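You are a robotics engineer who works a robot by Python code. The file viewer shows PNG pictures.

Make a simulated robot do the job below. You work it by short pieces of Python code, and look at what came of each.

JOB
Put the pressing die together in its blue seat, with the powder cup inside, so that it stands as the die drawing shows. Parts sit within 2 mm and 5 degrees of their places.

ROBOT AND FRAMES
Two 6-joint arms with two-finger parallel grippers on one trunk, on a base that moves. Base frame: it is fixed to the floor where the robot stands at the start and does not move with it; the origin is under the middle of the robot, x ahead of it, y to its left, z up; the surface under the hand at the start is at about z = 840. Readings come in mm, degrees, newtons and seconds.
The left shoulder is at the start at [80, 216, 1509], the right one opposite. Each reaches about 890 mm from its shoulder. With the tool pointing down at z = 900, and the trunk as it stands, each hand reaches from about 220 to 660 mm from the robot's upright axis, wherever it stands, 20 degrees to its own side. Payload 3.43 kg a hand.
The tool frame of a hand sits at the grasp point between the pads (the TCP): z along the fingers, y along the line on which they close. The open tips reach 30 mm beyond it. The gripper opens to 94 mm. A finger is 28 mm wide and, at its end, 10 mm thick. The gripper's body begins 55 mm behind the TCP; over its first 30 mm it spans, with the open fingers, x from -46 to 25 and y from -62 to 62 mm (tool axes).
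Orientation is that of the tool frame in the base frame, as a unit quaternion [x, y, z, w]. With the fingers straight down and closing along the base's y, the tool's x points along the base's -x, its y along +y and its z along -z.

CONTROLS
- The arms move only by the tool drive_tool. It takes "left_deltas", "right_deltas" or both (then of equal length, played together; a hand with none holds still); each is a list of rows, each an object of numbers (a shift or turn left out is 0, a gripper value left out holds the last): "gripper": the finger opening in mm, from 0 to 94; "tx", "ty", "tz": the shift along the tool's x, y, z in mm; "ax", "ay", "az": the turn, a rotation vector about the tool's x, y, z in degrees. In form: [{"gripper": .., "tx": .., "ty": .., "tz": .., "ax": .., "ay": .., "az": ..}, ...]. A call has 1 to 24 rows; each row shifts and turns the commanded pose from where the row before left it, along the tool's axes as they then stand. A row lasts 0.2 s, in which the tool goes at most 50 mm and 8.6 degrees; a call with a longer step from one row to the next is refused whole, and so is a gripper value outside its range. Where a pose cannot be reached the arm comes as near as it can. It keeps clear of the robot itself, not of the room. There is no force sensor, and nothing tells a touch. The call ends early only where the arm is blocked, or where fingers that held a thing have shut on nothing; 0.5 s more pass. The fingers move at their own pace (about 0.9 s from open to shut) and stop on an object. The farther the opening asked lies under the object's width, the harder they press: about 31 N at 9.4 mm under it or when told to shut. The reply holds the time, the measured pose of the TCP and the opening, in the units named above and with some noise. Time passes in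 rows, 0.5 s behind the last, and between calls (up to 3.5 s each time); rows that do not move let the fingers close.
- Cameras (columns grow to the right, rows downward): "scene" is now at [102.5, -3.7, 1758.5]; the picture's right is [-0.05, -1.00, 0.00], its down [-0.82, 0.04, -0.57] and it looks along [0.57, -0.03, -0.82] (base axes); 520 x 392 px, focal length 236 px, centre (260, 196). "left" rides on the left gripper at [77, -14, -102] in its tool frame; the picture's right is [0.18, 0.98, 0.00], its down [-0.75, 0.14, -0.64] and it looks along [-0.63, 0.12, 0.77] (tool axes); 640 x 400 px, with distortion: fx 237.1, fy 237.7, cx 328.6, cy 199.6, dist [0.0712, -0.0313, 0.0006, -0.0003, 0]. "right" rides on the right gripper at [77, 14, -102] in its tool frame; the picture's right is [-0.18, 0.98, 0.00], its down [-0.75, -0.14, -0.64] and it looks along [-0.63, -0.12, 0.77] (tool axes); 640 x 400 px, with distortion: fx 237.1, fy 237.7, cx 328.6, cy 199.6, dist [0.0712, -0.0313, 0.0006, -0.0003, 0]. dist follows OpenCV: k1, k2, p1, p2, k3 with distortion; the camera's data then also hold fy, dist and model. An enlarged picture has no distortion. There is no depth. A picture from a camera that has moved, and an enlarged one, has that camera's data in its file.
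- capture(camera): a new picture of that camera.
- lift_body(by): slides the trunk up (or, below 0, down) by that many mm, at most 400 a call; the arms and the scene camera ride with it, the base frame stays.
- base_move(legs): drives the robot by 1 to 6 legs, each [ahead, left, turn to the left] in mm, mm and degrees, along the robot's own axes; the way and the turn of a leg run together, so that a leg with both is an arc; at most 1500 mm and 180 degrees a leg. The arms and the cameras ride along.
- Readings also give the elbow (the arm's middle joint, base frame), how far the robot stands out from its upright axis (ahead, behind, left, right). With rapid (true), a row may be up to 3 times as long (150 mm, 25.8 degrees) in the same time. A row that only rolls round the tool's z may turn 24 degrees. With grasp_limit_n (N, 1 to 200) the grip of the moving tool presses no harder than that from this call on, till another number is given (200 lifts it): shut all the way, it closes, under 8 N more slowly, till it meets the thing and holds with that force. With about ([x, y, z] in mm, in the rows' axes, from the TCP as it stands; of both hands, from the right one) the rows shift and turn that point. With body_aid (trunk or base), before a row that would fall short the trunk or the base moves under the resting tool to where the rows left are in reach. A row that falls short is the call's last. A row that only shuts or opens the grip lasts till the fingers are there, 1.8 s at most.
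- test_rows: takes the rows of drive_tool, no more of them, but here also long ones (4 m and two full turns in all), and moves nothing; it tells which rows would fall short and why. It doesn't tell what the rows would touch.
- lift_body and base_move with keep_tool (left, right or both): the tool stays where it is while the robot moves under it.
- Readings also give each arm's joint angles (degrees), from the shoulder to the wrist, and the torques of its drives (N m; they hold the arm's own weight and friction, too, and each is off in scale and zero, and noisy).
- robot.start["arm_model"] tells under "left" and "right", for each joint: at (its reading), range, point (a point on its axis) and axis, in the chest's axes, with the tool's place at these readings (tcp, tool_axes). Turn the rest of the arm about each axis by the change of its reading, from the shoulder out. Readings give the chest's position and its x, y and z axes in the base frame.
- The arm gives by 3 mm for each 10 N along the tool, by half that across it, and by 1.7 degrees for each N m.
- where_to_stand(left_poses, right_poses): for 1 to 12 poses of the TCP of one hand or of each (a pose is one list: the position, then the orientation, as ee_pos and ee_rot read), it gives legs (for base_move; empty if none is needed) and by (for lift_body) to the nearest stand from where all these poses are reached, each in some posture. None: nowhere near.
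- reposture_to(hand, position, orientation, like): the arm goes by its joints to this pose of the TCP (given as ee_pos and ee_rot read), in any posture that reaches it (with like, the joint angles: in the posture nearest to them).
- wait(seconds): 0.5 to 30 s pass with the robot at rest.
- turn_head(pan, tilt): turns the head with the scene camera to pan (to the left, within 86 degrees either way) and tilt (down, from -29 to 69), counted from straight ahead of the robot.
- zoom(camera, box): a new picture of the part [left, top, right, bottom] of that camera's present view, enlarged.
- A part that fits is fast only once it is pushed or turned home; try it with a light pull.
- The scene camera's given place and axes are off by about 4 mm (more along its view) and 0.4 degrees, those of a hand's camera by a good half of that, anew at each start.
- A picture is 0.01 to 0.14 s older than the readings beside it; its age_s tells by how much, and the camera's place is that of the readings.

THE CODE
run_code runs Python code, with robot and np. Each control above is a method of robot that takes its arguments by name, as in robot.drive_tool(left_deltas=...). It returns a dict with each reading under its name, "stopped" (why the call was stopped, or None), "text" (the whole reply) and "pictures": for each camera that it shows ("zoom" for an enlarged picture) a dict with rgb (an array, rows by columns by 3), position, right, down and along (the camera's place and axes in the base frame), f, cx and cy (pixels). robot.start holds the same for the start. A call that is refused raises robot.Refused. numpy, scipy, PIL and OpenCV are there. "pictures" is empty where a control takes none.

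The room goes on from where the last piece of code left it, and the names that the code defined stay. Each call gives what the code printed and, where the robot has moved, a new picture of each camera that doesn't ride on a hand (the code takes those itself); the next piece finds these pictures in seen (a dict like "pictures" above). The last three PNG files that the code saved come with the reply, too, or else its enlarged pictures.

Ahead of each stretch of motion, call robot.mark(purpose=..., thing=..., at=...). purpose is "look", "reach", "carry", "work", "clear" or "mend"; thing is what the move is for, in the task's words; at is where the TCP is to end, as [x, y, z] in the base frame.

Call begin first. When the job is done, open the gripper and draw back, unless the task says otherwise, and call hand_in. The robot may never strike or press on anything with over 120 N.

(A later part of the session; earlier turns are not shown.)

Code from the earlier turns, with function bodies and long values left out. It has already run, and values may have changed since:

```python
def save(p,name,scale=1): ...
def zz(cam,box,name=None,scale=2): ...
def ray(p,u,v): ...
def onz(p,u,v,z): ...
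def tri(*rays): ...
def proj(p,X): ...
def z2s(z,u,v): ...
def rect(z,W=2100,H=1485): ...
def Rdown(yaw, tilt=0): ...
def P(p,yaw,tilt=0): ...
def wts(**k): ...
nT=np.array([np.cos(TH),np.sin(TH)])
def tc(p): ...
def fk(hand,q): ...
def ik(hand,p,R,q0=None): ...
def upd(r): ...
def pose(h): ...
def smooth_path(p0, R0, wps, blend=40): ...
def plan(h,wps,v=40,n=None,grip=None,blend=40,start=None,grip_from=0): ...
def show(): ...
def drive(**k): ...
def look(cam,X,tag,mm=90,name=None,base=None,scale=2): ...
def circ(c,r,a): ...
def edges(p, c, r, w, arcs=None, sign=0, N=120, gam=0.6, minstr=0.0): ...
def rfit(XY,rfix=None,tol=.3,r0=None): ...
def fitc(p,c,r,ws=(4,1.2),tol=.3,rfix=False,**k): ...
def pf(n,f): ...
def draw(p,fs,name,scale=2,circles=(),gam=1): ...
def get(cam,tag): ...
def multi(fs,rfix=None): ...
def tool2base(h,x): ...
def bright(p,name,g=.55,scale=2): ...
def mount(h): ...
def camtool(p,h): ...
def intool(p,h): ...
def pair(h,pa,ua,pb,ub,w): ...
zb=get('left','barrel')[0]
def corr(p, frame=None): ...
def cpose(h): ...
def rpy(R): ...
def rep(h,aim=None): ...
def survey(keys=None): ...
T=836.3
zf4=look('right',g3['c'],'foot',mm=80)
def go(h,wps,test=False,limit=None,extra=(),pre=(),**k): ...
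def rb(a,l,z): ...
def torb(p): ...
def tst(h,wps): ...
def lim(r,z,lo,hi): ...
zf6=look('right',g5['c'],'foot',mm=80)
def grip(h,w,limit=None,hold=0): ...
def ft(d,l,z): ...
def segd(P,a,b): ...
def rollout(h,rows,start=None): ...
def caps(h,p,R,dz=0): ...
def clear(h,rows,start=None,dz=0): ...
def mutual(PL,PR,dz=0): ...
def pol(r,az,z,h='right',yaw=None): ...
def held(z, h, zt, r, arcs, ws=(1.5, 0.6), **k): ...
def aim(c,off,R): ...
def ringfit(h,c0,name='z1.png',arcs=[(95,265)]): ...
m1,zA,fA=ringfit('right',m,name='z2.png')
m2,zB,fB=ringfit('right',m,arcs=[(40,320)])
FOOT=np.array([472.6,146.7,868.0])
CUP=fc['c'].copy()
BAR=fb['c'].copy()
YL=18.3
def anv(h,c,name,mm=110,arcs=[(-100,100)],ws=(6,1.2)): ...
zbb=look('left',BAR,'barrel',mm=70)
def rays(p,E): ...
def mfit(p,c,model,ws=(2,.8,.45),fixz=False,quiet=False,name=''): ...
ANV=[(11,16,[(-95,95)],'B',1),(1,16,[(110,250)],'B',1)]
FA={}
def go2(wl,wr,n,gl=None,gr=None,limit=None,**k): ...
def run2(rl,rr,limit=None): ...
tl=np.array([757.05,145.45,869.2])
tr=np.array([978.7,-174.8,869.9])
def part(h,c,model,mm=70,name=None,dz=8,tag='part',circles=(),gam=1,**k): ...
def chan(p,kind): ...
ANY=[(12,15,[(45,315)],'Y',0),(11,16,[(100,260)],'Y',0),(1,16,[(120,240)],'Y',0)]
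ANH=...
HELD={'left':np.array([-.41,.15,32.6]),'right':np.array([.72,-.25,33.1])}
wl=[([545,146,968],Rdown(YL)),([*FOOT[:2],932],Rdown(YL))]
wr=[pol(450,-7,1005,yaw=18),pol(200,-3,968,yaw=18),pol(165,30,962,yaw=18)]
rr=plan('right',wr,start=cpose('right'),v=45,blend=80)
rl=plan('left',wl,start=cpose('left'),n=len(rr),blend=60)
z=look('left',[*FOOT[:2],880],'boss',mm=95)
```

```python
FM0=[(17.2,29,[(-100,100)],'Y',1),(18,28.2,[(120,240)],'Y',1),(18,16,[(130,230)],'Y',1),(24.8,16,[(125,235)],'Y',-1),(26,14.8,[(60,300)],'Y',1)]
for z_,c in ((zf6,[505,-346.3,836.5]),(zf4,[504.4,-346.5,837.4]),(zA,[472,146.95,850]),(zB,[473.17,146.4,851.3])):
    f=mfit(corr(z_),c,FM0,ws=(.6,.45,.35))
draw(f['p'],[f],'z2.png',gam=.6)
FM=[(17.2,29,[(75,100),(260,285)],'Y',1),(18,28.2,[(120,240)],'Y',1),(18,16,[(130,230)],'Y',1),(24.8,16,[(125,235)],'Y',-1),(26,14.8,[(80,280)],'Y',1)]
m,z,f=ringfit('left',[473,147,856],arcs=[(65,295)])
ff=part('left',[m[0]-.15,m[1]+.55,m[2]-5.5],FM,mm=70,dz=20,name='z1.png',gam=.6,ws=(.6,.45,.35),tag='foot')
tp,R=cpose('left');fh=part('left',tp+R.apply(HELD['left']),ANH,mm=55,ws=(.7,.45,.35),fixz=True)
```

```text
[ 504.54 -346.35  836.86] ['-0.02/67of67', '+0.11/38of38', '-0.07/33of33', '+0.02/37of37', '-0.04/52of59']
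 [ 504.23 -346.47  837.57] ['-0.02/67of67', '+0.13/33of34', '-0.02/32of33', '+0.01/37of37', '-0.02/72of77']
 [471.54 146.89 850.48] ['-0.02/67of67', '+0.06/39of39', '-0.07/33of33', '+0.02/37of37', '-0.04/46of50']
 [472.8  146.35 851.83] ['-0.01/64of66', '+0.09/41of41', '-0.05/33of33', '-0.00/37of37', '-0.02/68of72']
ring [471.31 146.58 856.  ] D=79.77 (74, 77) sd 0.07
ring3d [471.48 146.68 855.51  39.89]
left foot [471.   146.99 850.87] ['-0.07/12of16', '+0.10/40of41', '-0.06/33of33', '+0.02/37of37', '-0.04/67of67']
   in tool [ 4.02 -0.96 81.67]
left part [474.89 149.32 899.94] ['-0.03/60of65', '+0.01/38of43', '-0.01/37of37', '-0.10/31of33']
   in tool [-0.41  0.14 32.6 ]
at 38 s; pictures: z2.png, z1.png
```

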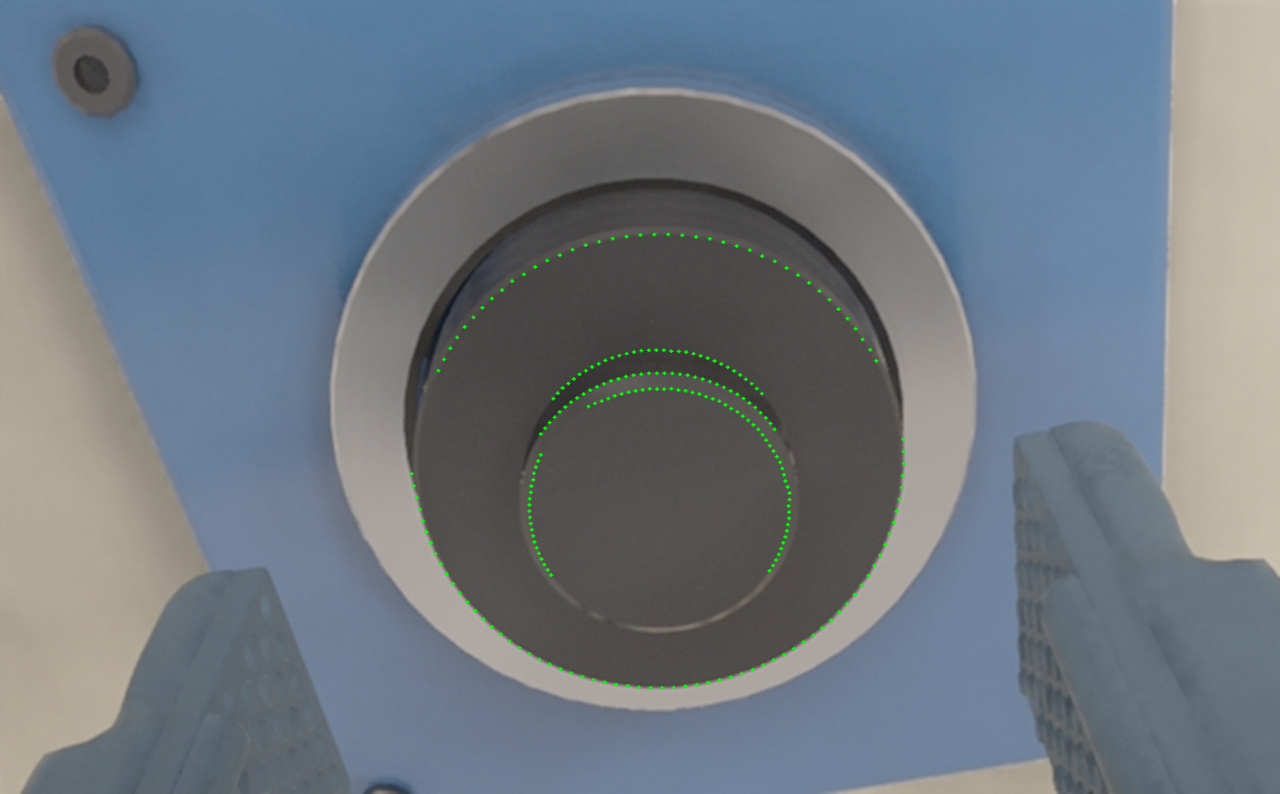

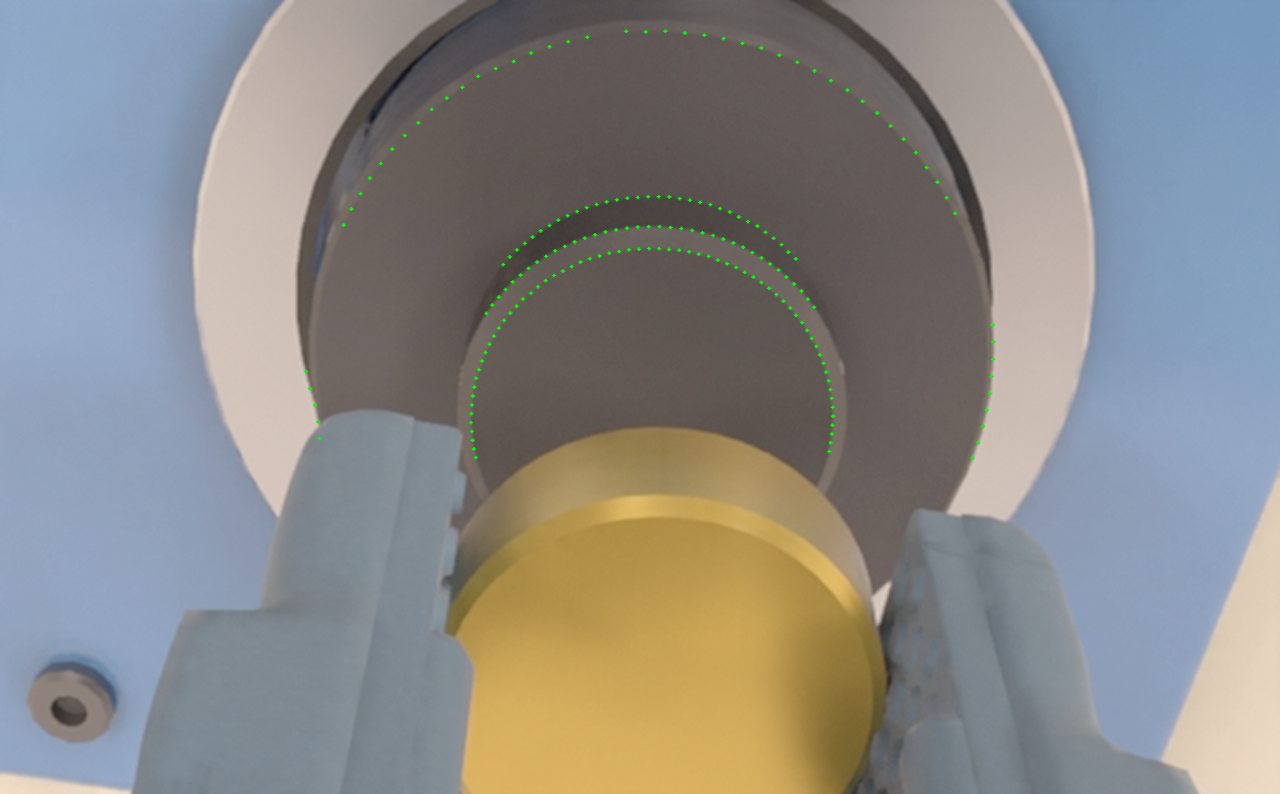

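```python
FM=[(17.2,28.98,[(75,100),(260,285)],'Y',1),(18,28.3,[(120,240)],'Y',1),(18,15.94,[(130,230)],'Y',1),(24.8,16.02,[(125,235)],'Y',-1),(26,14.77,[(80,280)],'Y',1)]
tp,R=cpose('left');d=ff['c']+[0,0,26+2.2]-fh['c'];print(d)
go('left',[(tp+d+[0,0,8],R),(tp+d,R)],v=10)
def stage(h,nf=4,name='z1.png',c0=None,arcs=[(95,265)]):
    z=look(h,[*(FOOT[:2]-8*nT),866],'stage',mm=88);p=corr(z)
    f=fitc(p,[*FOOT[:2],856],40,arcs=arcs,ws=(5,.8),sign=-1);m=multi([f],40)[0];print('ring',m,f['n'])
    ff=mfit(p,[m[0]-.45,m[1]+.4,m[2]-4.9],FM[:nf],ws=(.6,.45,.35),name='foot');ff['z']=z;ff['ring']=m
    draw(p,[f,ff],name,gam=.6);return ff
ff=stage('left')
tp,R=cpose('left');fh=part('left',tp+R.apply(HELD['left']),ANH,mm=55,ws=(.7,.45,.35),fixz=True);print('to go',ff['c']+[0,0,26]-fh['c'])
```

```text
[ -3.89  -2.33 -20.87]
left aim [470.67 146.66 911.67] cam-tcp [472.22 146.18 912.3 ] [ 0.09  0.09 18.21] | read [472.3 146.7 911.7] [ 0.11 -0.02 18.06] w 30.6 stopped None 
   q [-0.5, -7.3, 0.0, 106.5, -0.1, -99.1, -6.0] tau [-0.75, 5.1, 0.18, 6.72, 0.11, 0.17, -0.13] t 39.0 trunk [-800.0, 40.0]
ring [472.52 146.17 856.04  40.01] (57, 57)
foot [472.12 146.6  850.7 ] ['-0.04/8of15', '+0.00/40of41', '-0.01/33of33', '-0.01/37of37']
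left part [472.53 146.49 879.7 ] ['-0.02/56of65', '+0.02/42of43', '+0.01/37of37', '-0.01/31of33']
   in tool [-0.44  0.15 32.6 ]
to go [-0.41  0.11 -3.  ]
at 39 s; pictures: scene, z1.png
```

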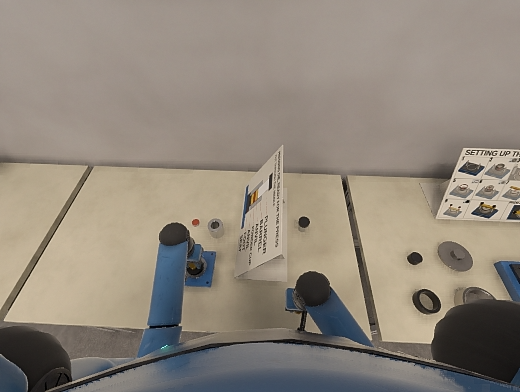

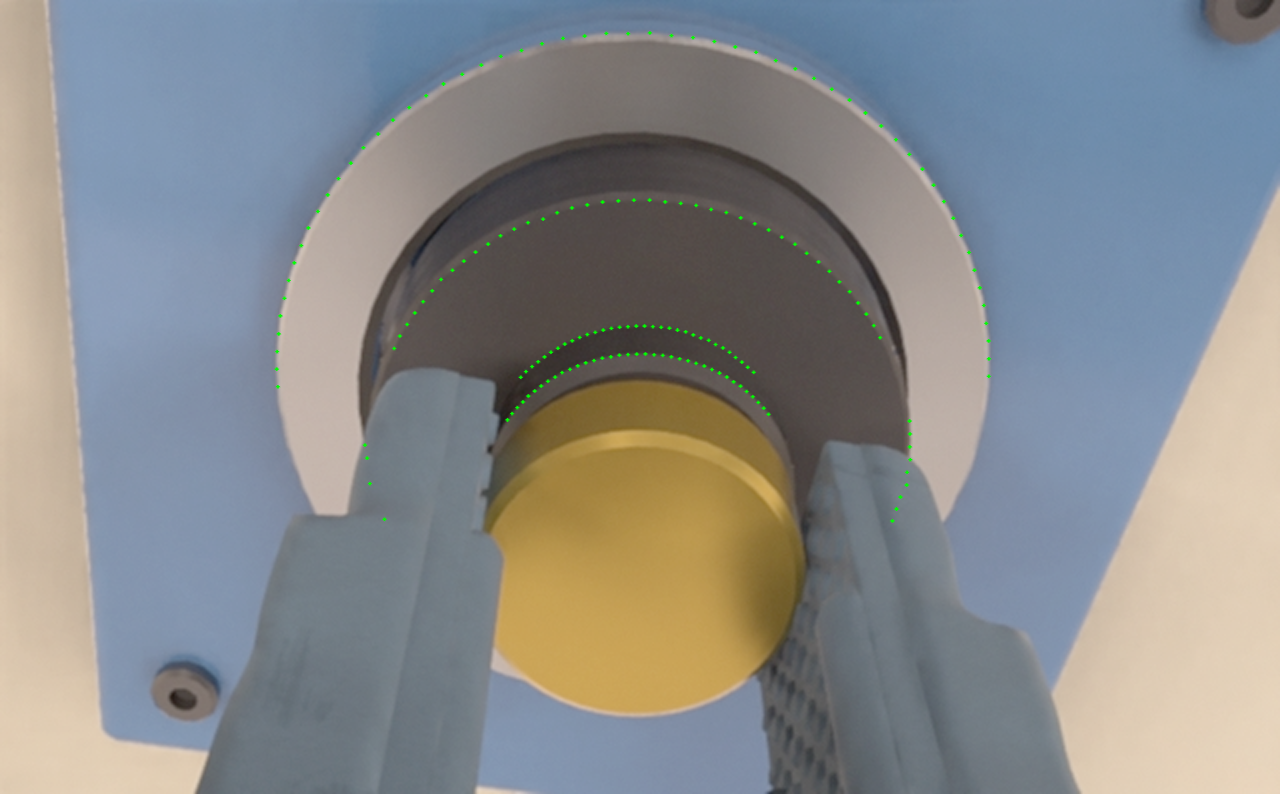

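```python
tp,R=cpose('left');d=ff['c']+[0,0,26-.3]-fh['c']
go('left',[(tp+d,R)],n=2)
ff=stage('left')
tp,R=cpose('left');fh=part('left',tp+R.apply(HELD['left']),ANH,mm=45,ws=(.7,.45,.35),fixz=True,dz=0);print('to go',ff['c']+[0,0,26]-fh['c']);bright(fh['z'],'z2.png',g=.7)
```

```text
left aim [471.81 146.29 909.  ] cam-tcp [471.1  144.85 909.08] [ 0.07  0.03 18.27] | read [471.2 145.4 909.1] [ 0.1  -0.13 18.06] w 30.6 stopped None 
   q [-0.5, -7.5, 0.0, 106.1, -0.1, -98.6, -6.0] tau [-0.77, 5.49, 0.13, 5.85, 0.11, -0.02, -0.1] t 39.8 trunk [-800.0, 40.0]
ring [472.05 145.04 855.78  39.94] (57, 57)
foot [471.58 145.46 850.63] ['+0.05/8of17', '-0.00/41of41', '+0.01/32of33', '-0.01/35of37']
left part [471.42 145.12 876.48] ['-0.03/61of65', '+0.01/41of43', '-0.02/32of37', '-0.07/29of33']
   in tool [-0.4   0.11 32.6 ]
to go [0.16 0.34 0.15]
at 40 s; pictures: scene, z1.png, z2.png
```

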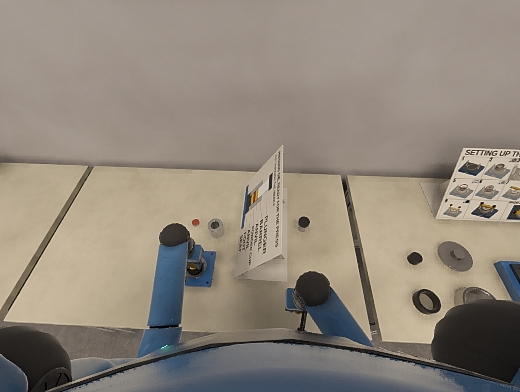

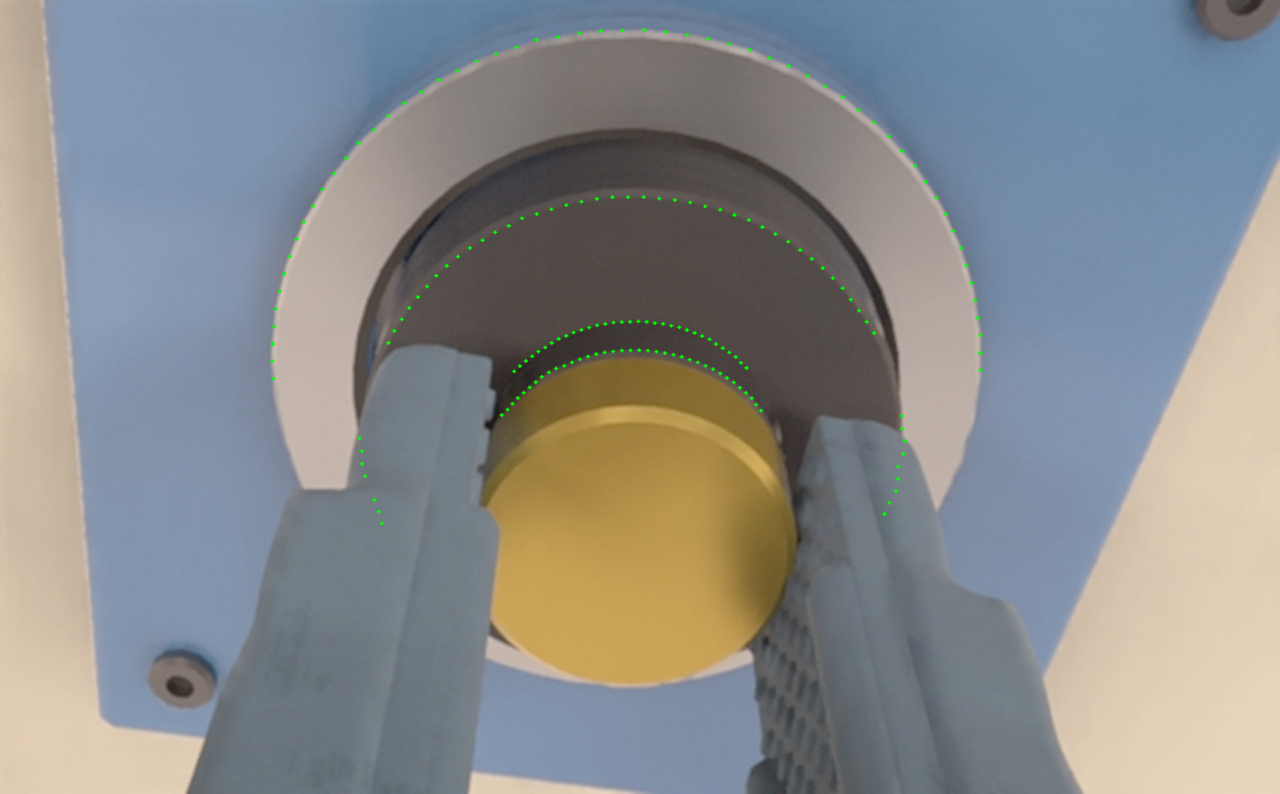

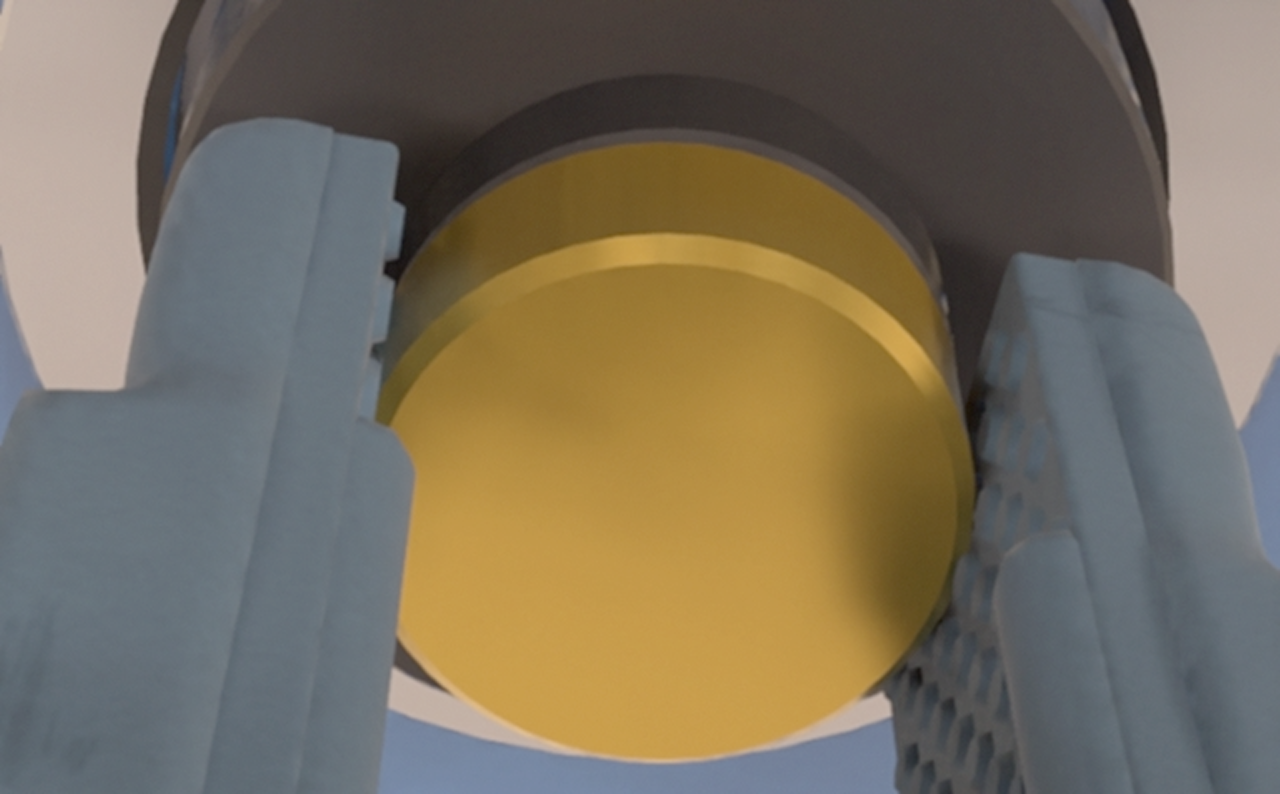

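```python
tp,R=cpose('left')
robot.mark(purpose="clear",thing="lower anvil",at=[float(x) for x in tp])
grip('left',46)
ff=stage('left');fa=part('left',ff['c']+[0,0,26],ANY,mm=45,ws=(.8,.45,.35),fixz=True,name='z2.png');off1=fa['c']-ff['c'];print('anvil off',off1)
assert np.linalg.norm(off1[:2])<.8
survey(['cup','barrel'])
robot.mark(purpose="reach",thing="powder cup",at=[float(CUP[0]),float(CUP[1]),869.0])
tp,R=cpose('left')
go('left',[([tp[0],tp[1],950],Rdown(YL)),([CUP[0],CUP[1]+1,950],Rdown(YL)),([CUP[0],CUP[1]+1,895],Rdown(YL))],blend=[26,40],v=36)
z=look('left',CUP,'cup',mm=70);bright(z,'z1.png',g=1)
zb2=look('left',BAR-[0,0,20],'barrel',mm=110);bright(zb2,'z3.png',g=.8)
```

```text
left aim None cam-tcp [471.23 144.83 908.72] [ 0.07  0.07 18.26] | read [471.4 145.4 908.8] [ 0.11 -0.02 18.06] w 45.7 stopped None 
   q [-0.5, -7.4, 0.0, 106.1, -0.1, -98.6, -6.0] tau [-0.78, 4.9, 0.05, 6.45, 0.11, 0.1, -0.09] t 40.5 trunk [-800.0, 40.0]
ring [472.11 145.02 855.76  39.94] (57, 57)
foot [471.66 145.44 850.6 ] ['-0.14/11of16', '+0.01/40of40', '+0.02/33of33', '-0.03/37of37']
left part [471.37 145.04 876.6 ] ['-0.02/76of91', '+0.01/52of53', '+0.01/38of41']
   in tool [-0.25  0.11 32.13]
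anvil off [-0.29 -0.4  26.  ]
cup moved [0.08 0.32 0.  ] [633.75 248.31 850.  ] D=30.34 (120, 120) sd 0.06
barrel moved [-0.65 -0.2   0.  ] [630.9  146.83 901.5 ] D=58.21 (101, 120) sd 0.10
left aim [636.09 244.26 895.  ] cam-tcp [636.22 246.97 896.45] [ 0.11 -0.39 18.2 ] | read [636.  246.3 896.3] [ 0.06 -0.36 18.06] w 45.7 stopped None 
   q [2.3, 24.5, 0.0, 62.8, 0.0, -86.9, -8.6] tau [-0.79, 12.7, 0.29, 6.8, 0.1, 0.06, -0.09] t 43.1 trunk [-800.0, 40.0]
at 43 s; pictures: scene, z2.png, z1.png, z3.png
```

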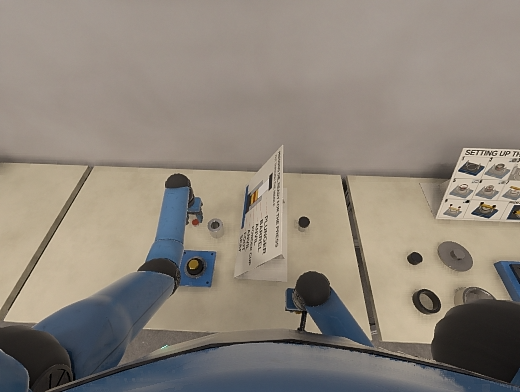

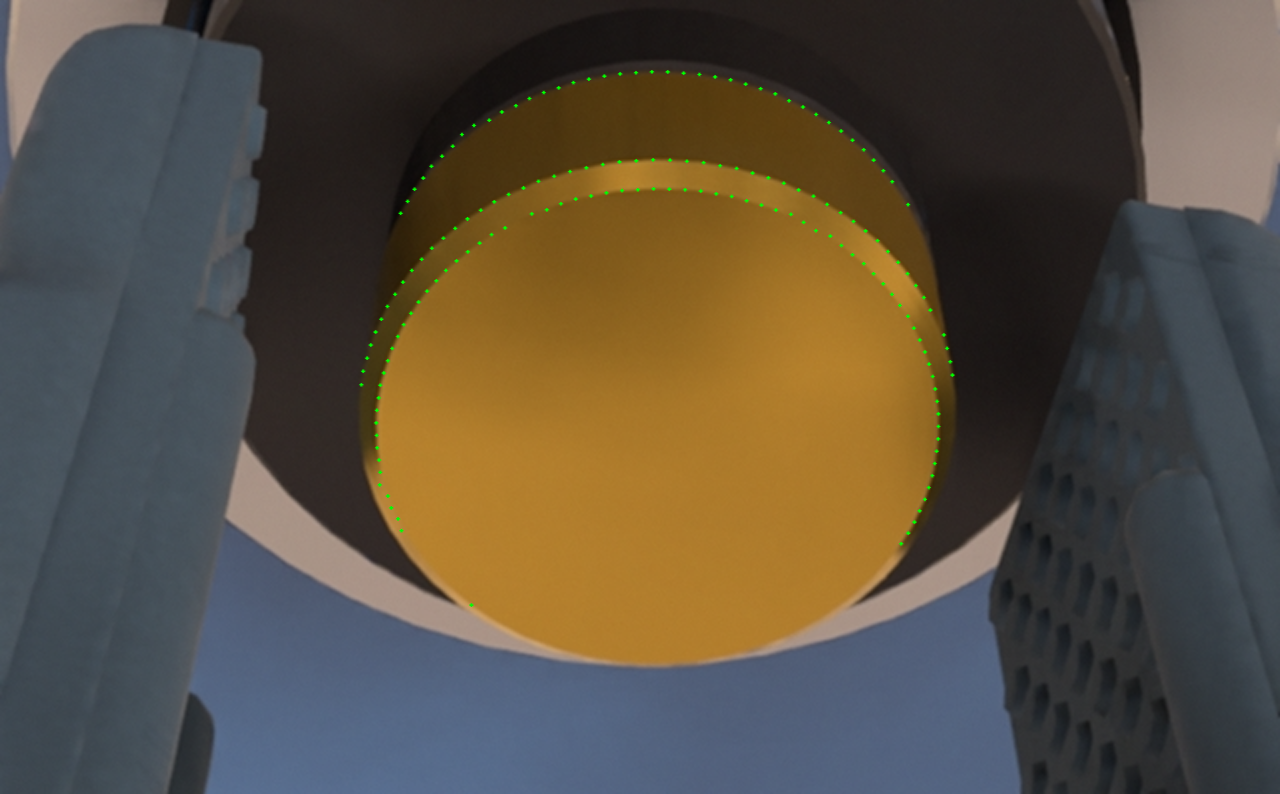

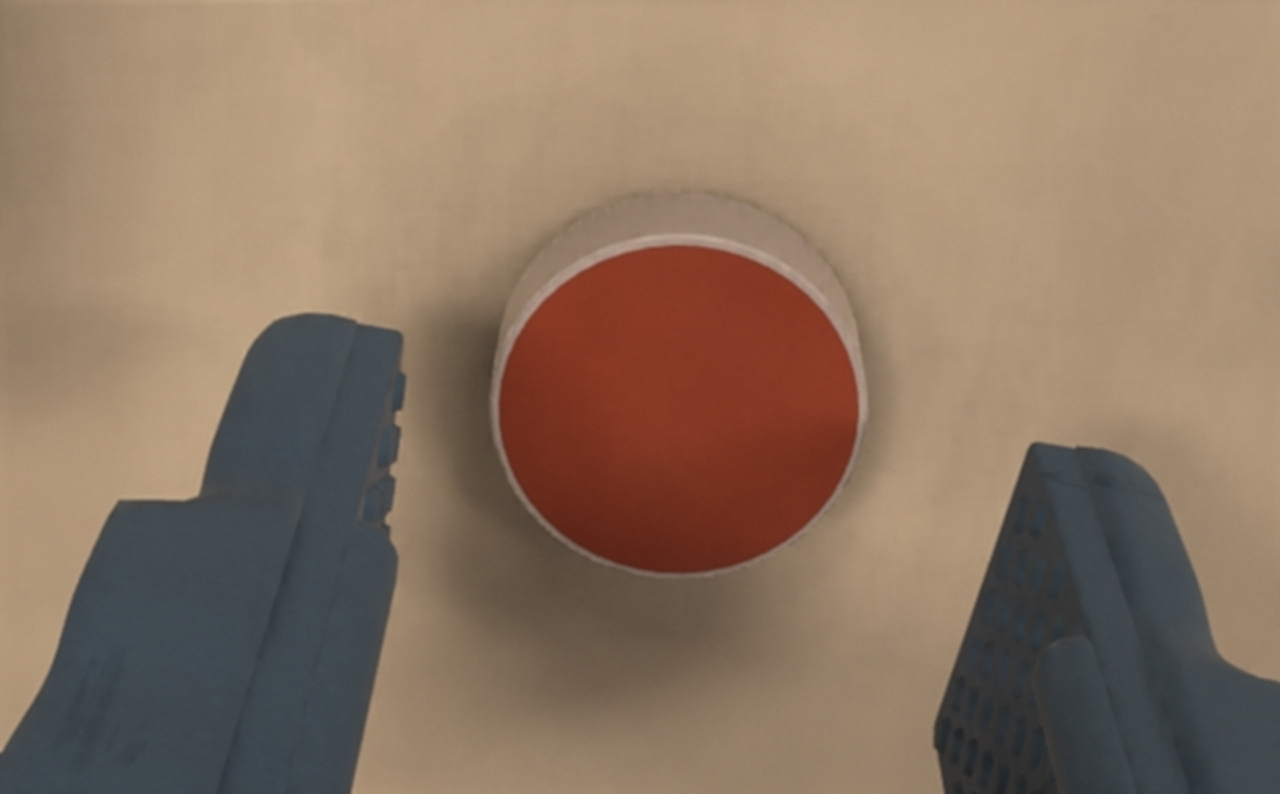

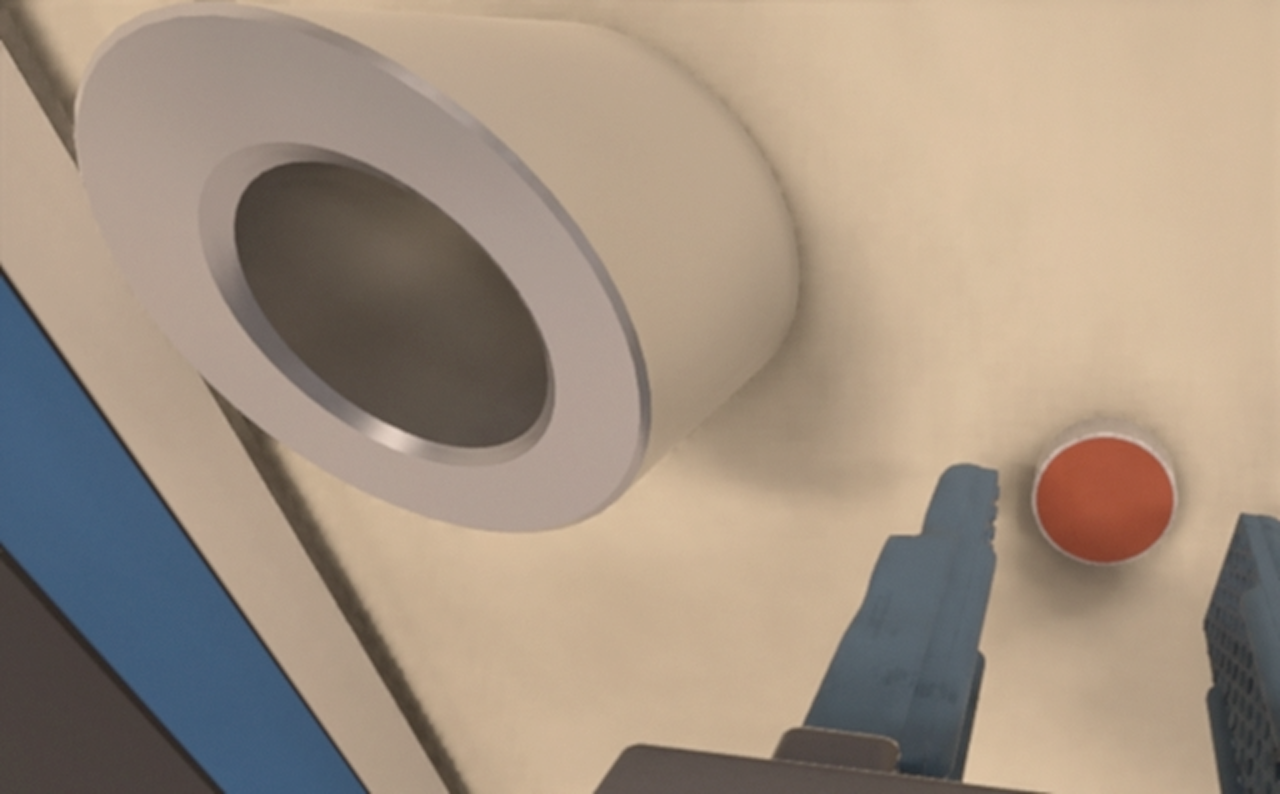

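```python
CM=[(10,15.2,[(0,359)],'Y',1)]
fcu=mfit(corr(z),[CUP[0],CUP[1]+2,T],CM,ws=(5,1,.4),name='cup')
mfit(corr(z),fcu['c'],CM+[(9.6,16,[(60,300)],'Y',-1)],ws=(.4,),fixz=True)
BM=[(62,18.2,[(0,359)],'Y',0),(60.2,16.4,[(-110,110)],'Y',1),(62,28.3,[(100,260)],'Y',0),(61.3,29,[(100,260)],'Y',0)]
fb=fitc(corr(zb2),BAR+[0,2,0],29,ws=(5,1.2));pf('b',fb)
f=mfit(corr(zb2),fb['c']-[0,0,61.3],BM,ws=(.8,.5,.4),name='side');draw(f['p'],[f],'z1.png',circles=[(f['c']+[0,0,.7],29)])
f=mfit(corr(zb),[633.17,142.84,T],BM,ws=(.8,.5,.4),name='start')
g=mfit(corr(zb),f['c'],BM+[(1.8,16.4,[(-35,35)],'Y',1),(.7,29,[(120,240)],'Y',0)],ws=(.9,),fixz=True,name='start')
draw(f['p'],[g],'z2.png',circles=[(f['c']+[0,0,.7],29)],gam=.7)
bright(zbb,'z3.png',g=.7)
```

```text
cup [636.18 246.04 837.47] ['-0.00/120of120']
 [636.18 246.04 837.47] ['-0.00/120of120', '-0.02/63of81']
b [633.66 145.33 897.5 ] D=58.33 (94, 108) sd 0.10
side [633.96 145.05 835.94] ['+0.02/119of120', '-0.03/73of73', '-0.04/50of53', '+0.24/46of48']
start [633.97 142.42 834.16] ['+0.01/120of120', '-0.03/73of73', '-0.08/48of53', '+0.24/52of53']
start [633.94 142.45 834.16] ['+0.01/120of120', '-0.00/73of73', '+0.74/28of53', '+0.26/48of53', '-0.10/23of23', '+0.13/29of29']
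at 43 s; pictures: z1.png, z2.png, z3.png
```

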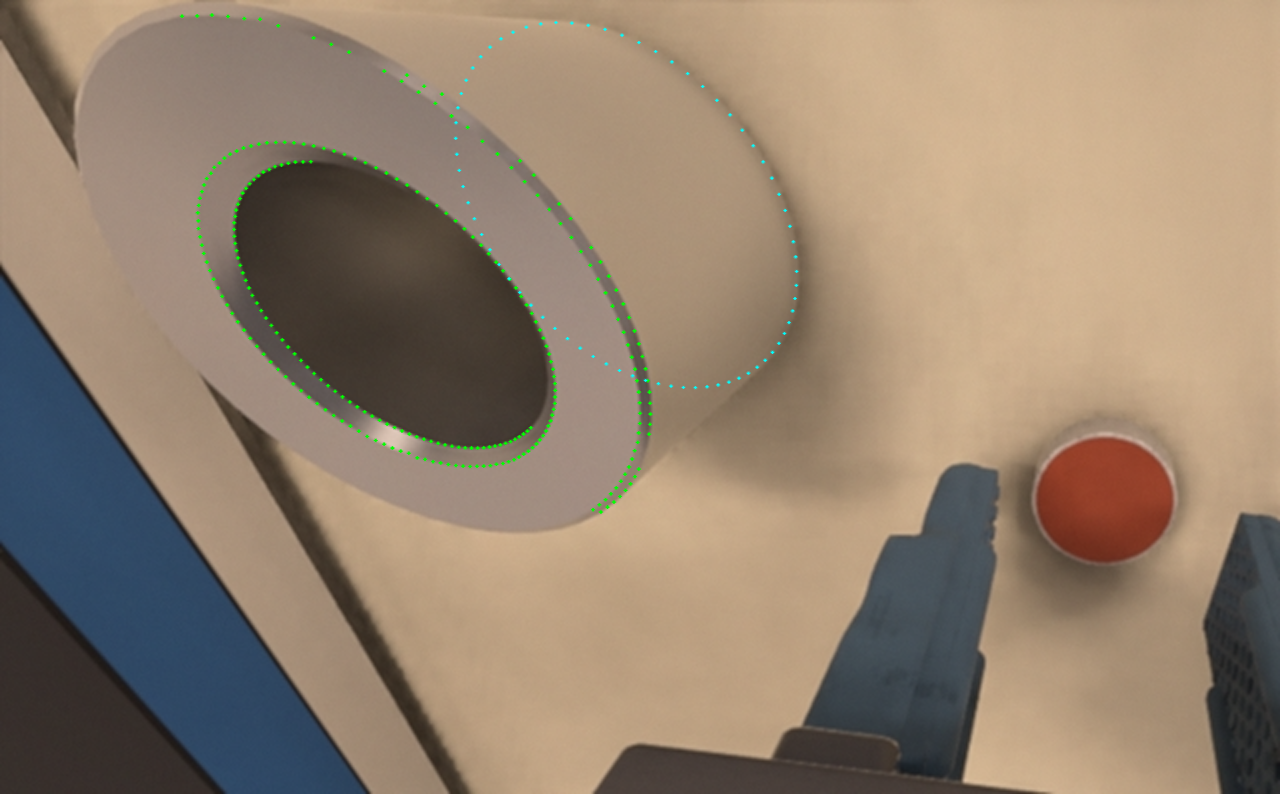

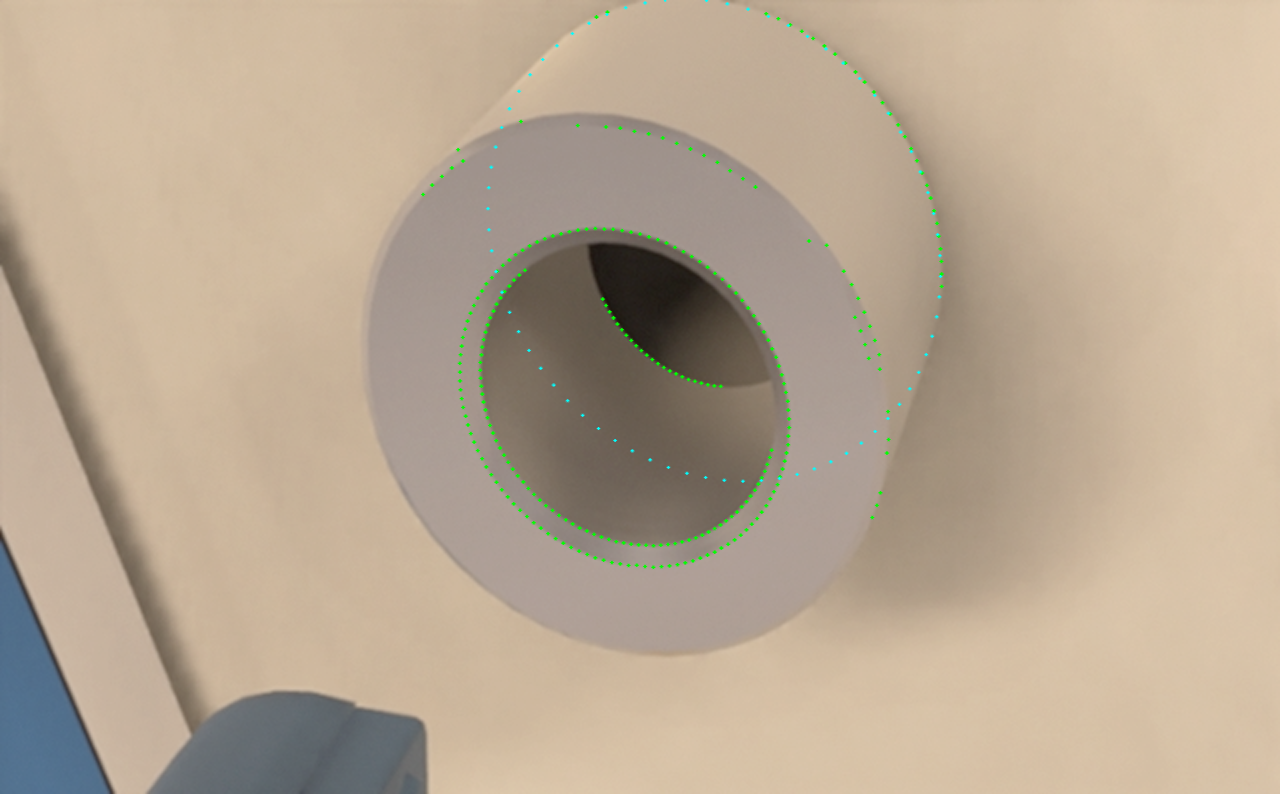

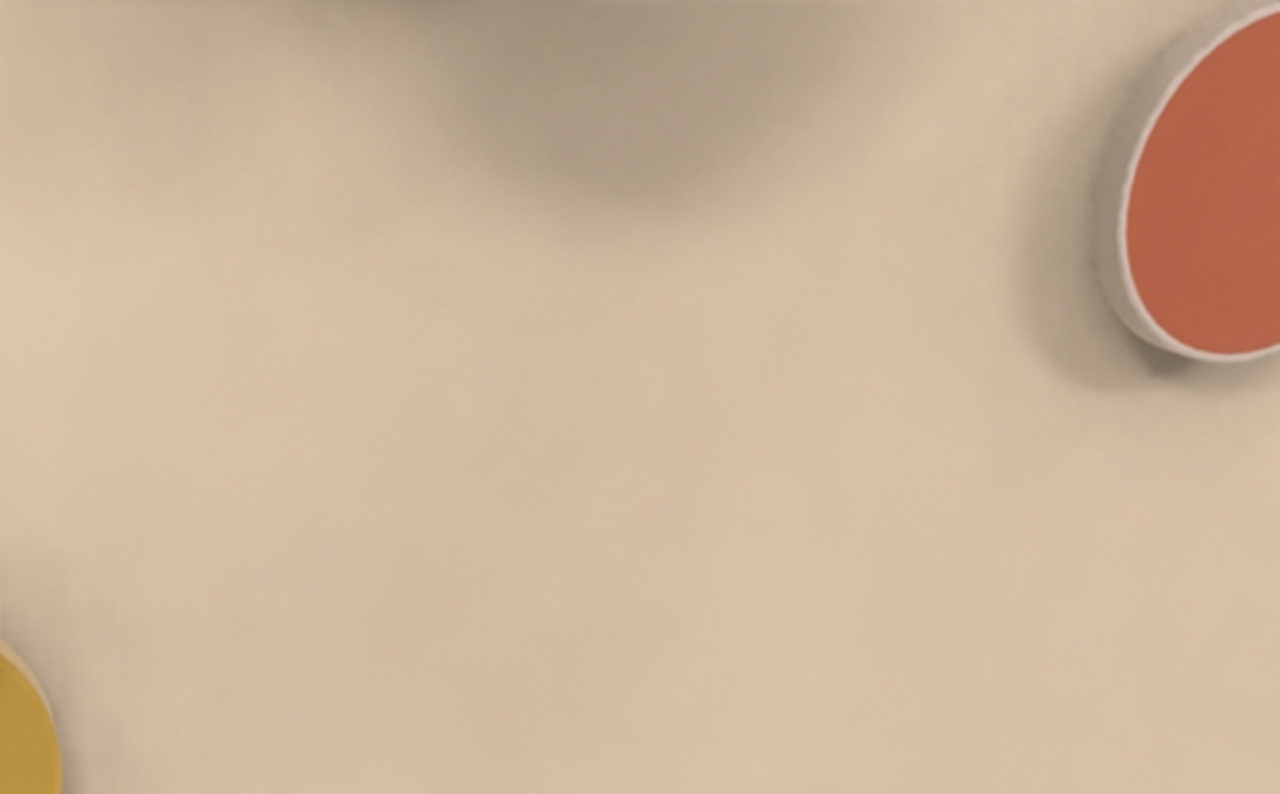

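```python
BAR=np.array([633.8,144.2,T])
t=fcu['c']+[0,0,32.3]
go('left',[(t+[0,0,12],Rdown(YL)),(t,Rdown(YL))],n=4)
fc1=part('left',fcu['c'],CM,mm=55,ws=(4,1,.4),tag='cup',name='z2.png',circles=[(.4,16)])
assert abs(fc1['tool'][0])<2 and abs(fc1['tool'][1])<2 and 30.7<fc1['tool'][2]<34
grip('left',20,limit=8)
CH=[(10,15.2,[(-55,55),(110,250)],'Y',1)]
tp,R=cpose('left');t=fc1['tool'].copy();t[1]=.1
fc2=part('left',tp+R.apply(t),CH,mm=55,ws=(1.5,.4),tag='cup',name='z1.png',circles=[(.4,16)])
```

```text
left aim [636.18 246.04 869.77] cam-tcp [636.58 243.32 869.15] [ 0.17  0.07 18.11] | read [635.6 243.6 869.4] [ 0.11 -0.02 18.06] w 45.7 stopped None 
   q [2.1, 26.0, 0.0, 55.6, -0.1, -81.6, -8.5] tau [-0.35, 12.81, 0.27, 6.54, 0.1, 0.11, -0.15] t 44.2 trunk [-800.0, 40.0]
left cup [636.3  243.77 836.6 ] ['-0.00/120of120']
   in tool [ 0.08  0.42 32.56]
left aim None cam-tcp [636.74 243.62 868.96] [ 0.11  0.05 18.1 ] | read [635.7 243.8 869.2] [-0.02 -0.11 18.06] w 31.2 stopped None 
   q [2.1, 26.0, 0.0, 55.5, 0.0, -81.5, -8.5] tau [-0.47, 12.93, 0.01, 5.7, 0.12, 0.27, -0.08] t 46.0 trunk [-800.0, 40.0]
left cup [636.28 243.65 836.73] ['-0.00/84of84']
   in tool [ 0.4   0.1  32.23]
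at 46 s; pictures: scene, z2.png, z1.png
```

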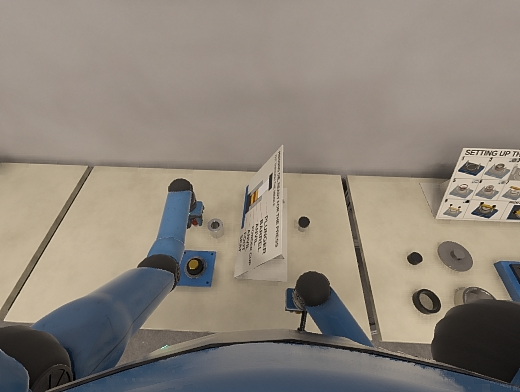

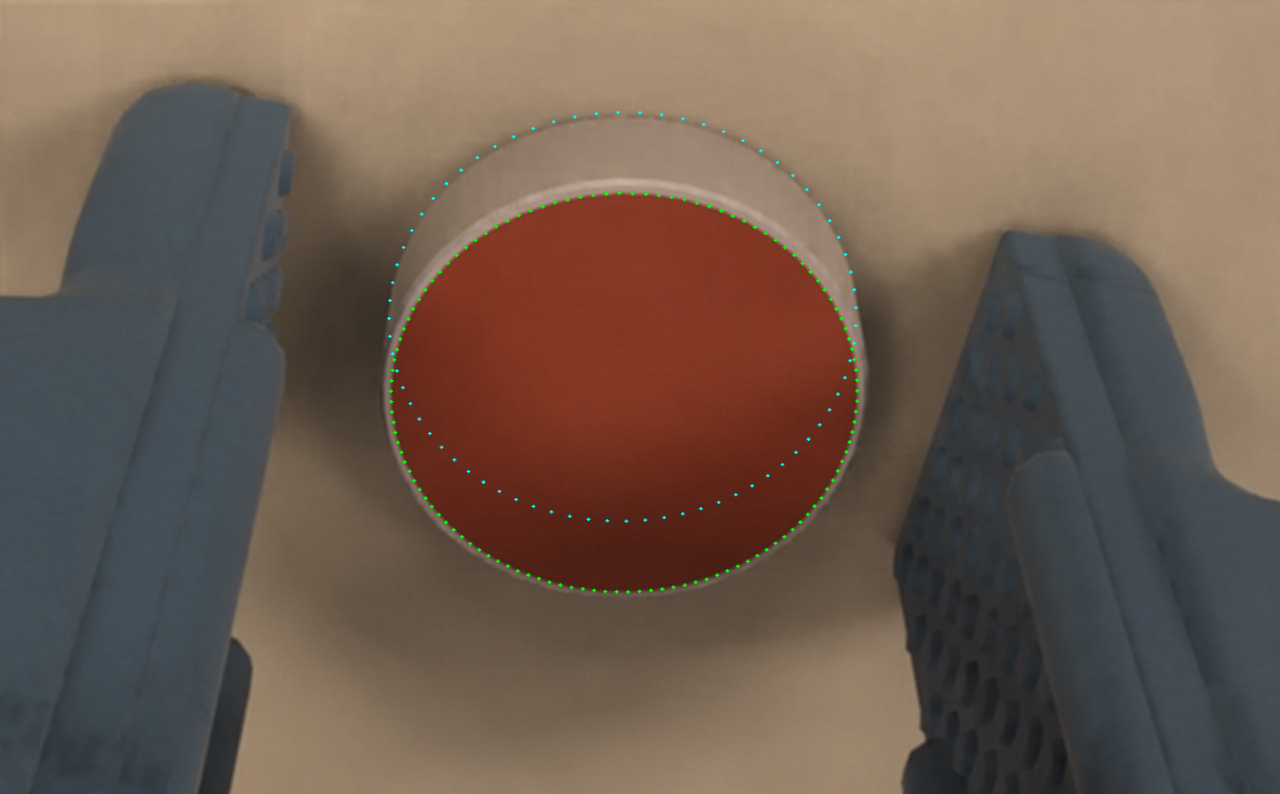

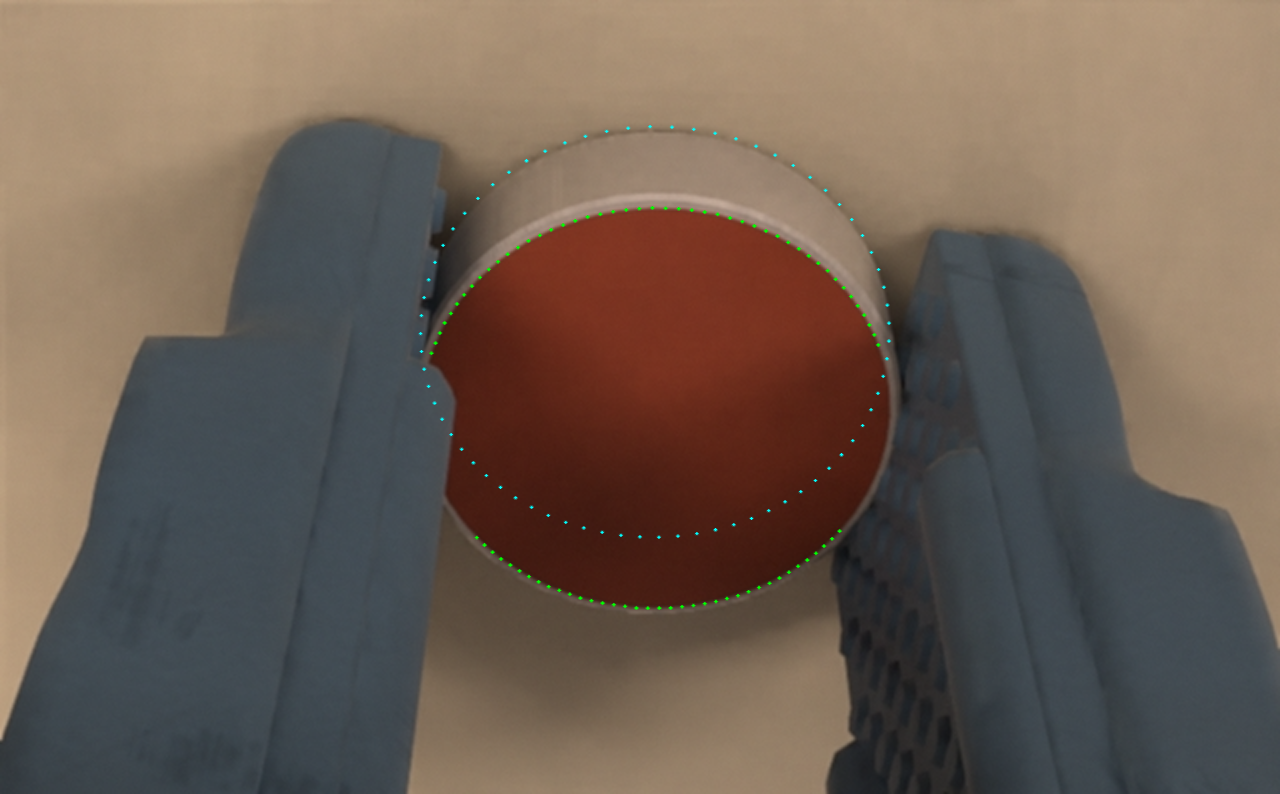

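```python
HELD['left']=fc2['tool'].copy();FOOT=np.array([471.8,146.4,868.])
robot.mark(purpose="carry",thing="powder cup",at=[471.8,146.4,921.0])
tp,R=cpose('left')
go('left',[([tp[0],tp[1],950],R),([FOOT[0]+25,FOOT[1]+14,948],R),([FOOT[0],FOOT[1],932],Rdown(YL))],blend=[45,25],v=32)
ff=stage('left',arcs=[(75,285)])
tp,R=cpose('left');fh=part('left',tp+R.apply(HELD['left']),CH,mm=55,ws=(1,.4),tag='cup',name='z2.png',dz=0);print('to go',ff['c']+[0,0,38]-fh['c'])
ANB=[(12,15,[(110,250)],'Y',0),(11,16,[(110,250)],'Y',0),(1,16,[(120,240)],'Y',0)]
fa=mfit(fh['p'],ff['c']+off1,ANB,ws=(.6,.4),fixz=True);print('anvil off',fa['c']-ff['c'])
```

```text
left aim [471.8 146.4 932. ] cam-tcp [472.4  146.14 931.1 ] [-0.45 -0.08 18.68] | read [471.6 147.4 933.7] [-0.38 -0.17 18.64] w 31.2 stopped None 
   q [-0.1, -7.0, 0.0, 109.8, 0.4, -102.7, -5.7] tau [-0.58, 5.43, 0.3, 6.35, 0.11, 0.08, -0.17] t 48.7 trunk [-800.0, 40.0]
ring [472.26 145.72 854.62  39.68] (69, 71)
foot [471.78 146.08 849.91] ['-0.08/11of15', '+0.03/39of41', '+0.02/33of33', '-0.12/37of37']
left cup [471.98 145.93 899.12] ['+0.01/82of84']
   in tool [ 0.51  0.18 31.99]
to go [ -0.2    0.15 -11.21]
 [471.45 145.7  875.91] ['-0.04/45of47', '+0.01/47of47', '+0.04/33of41']
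anvil off [-0.33 -0.38 26.  ]
at 49 s; pictures: scene, z1.png, z2.png
```

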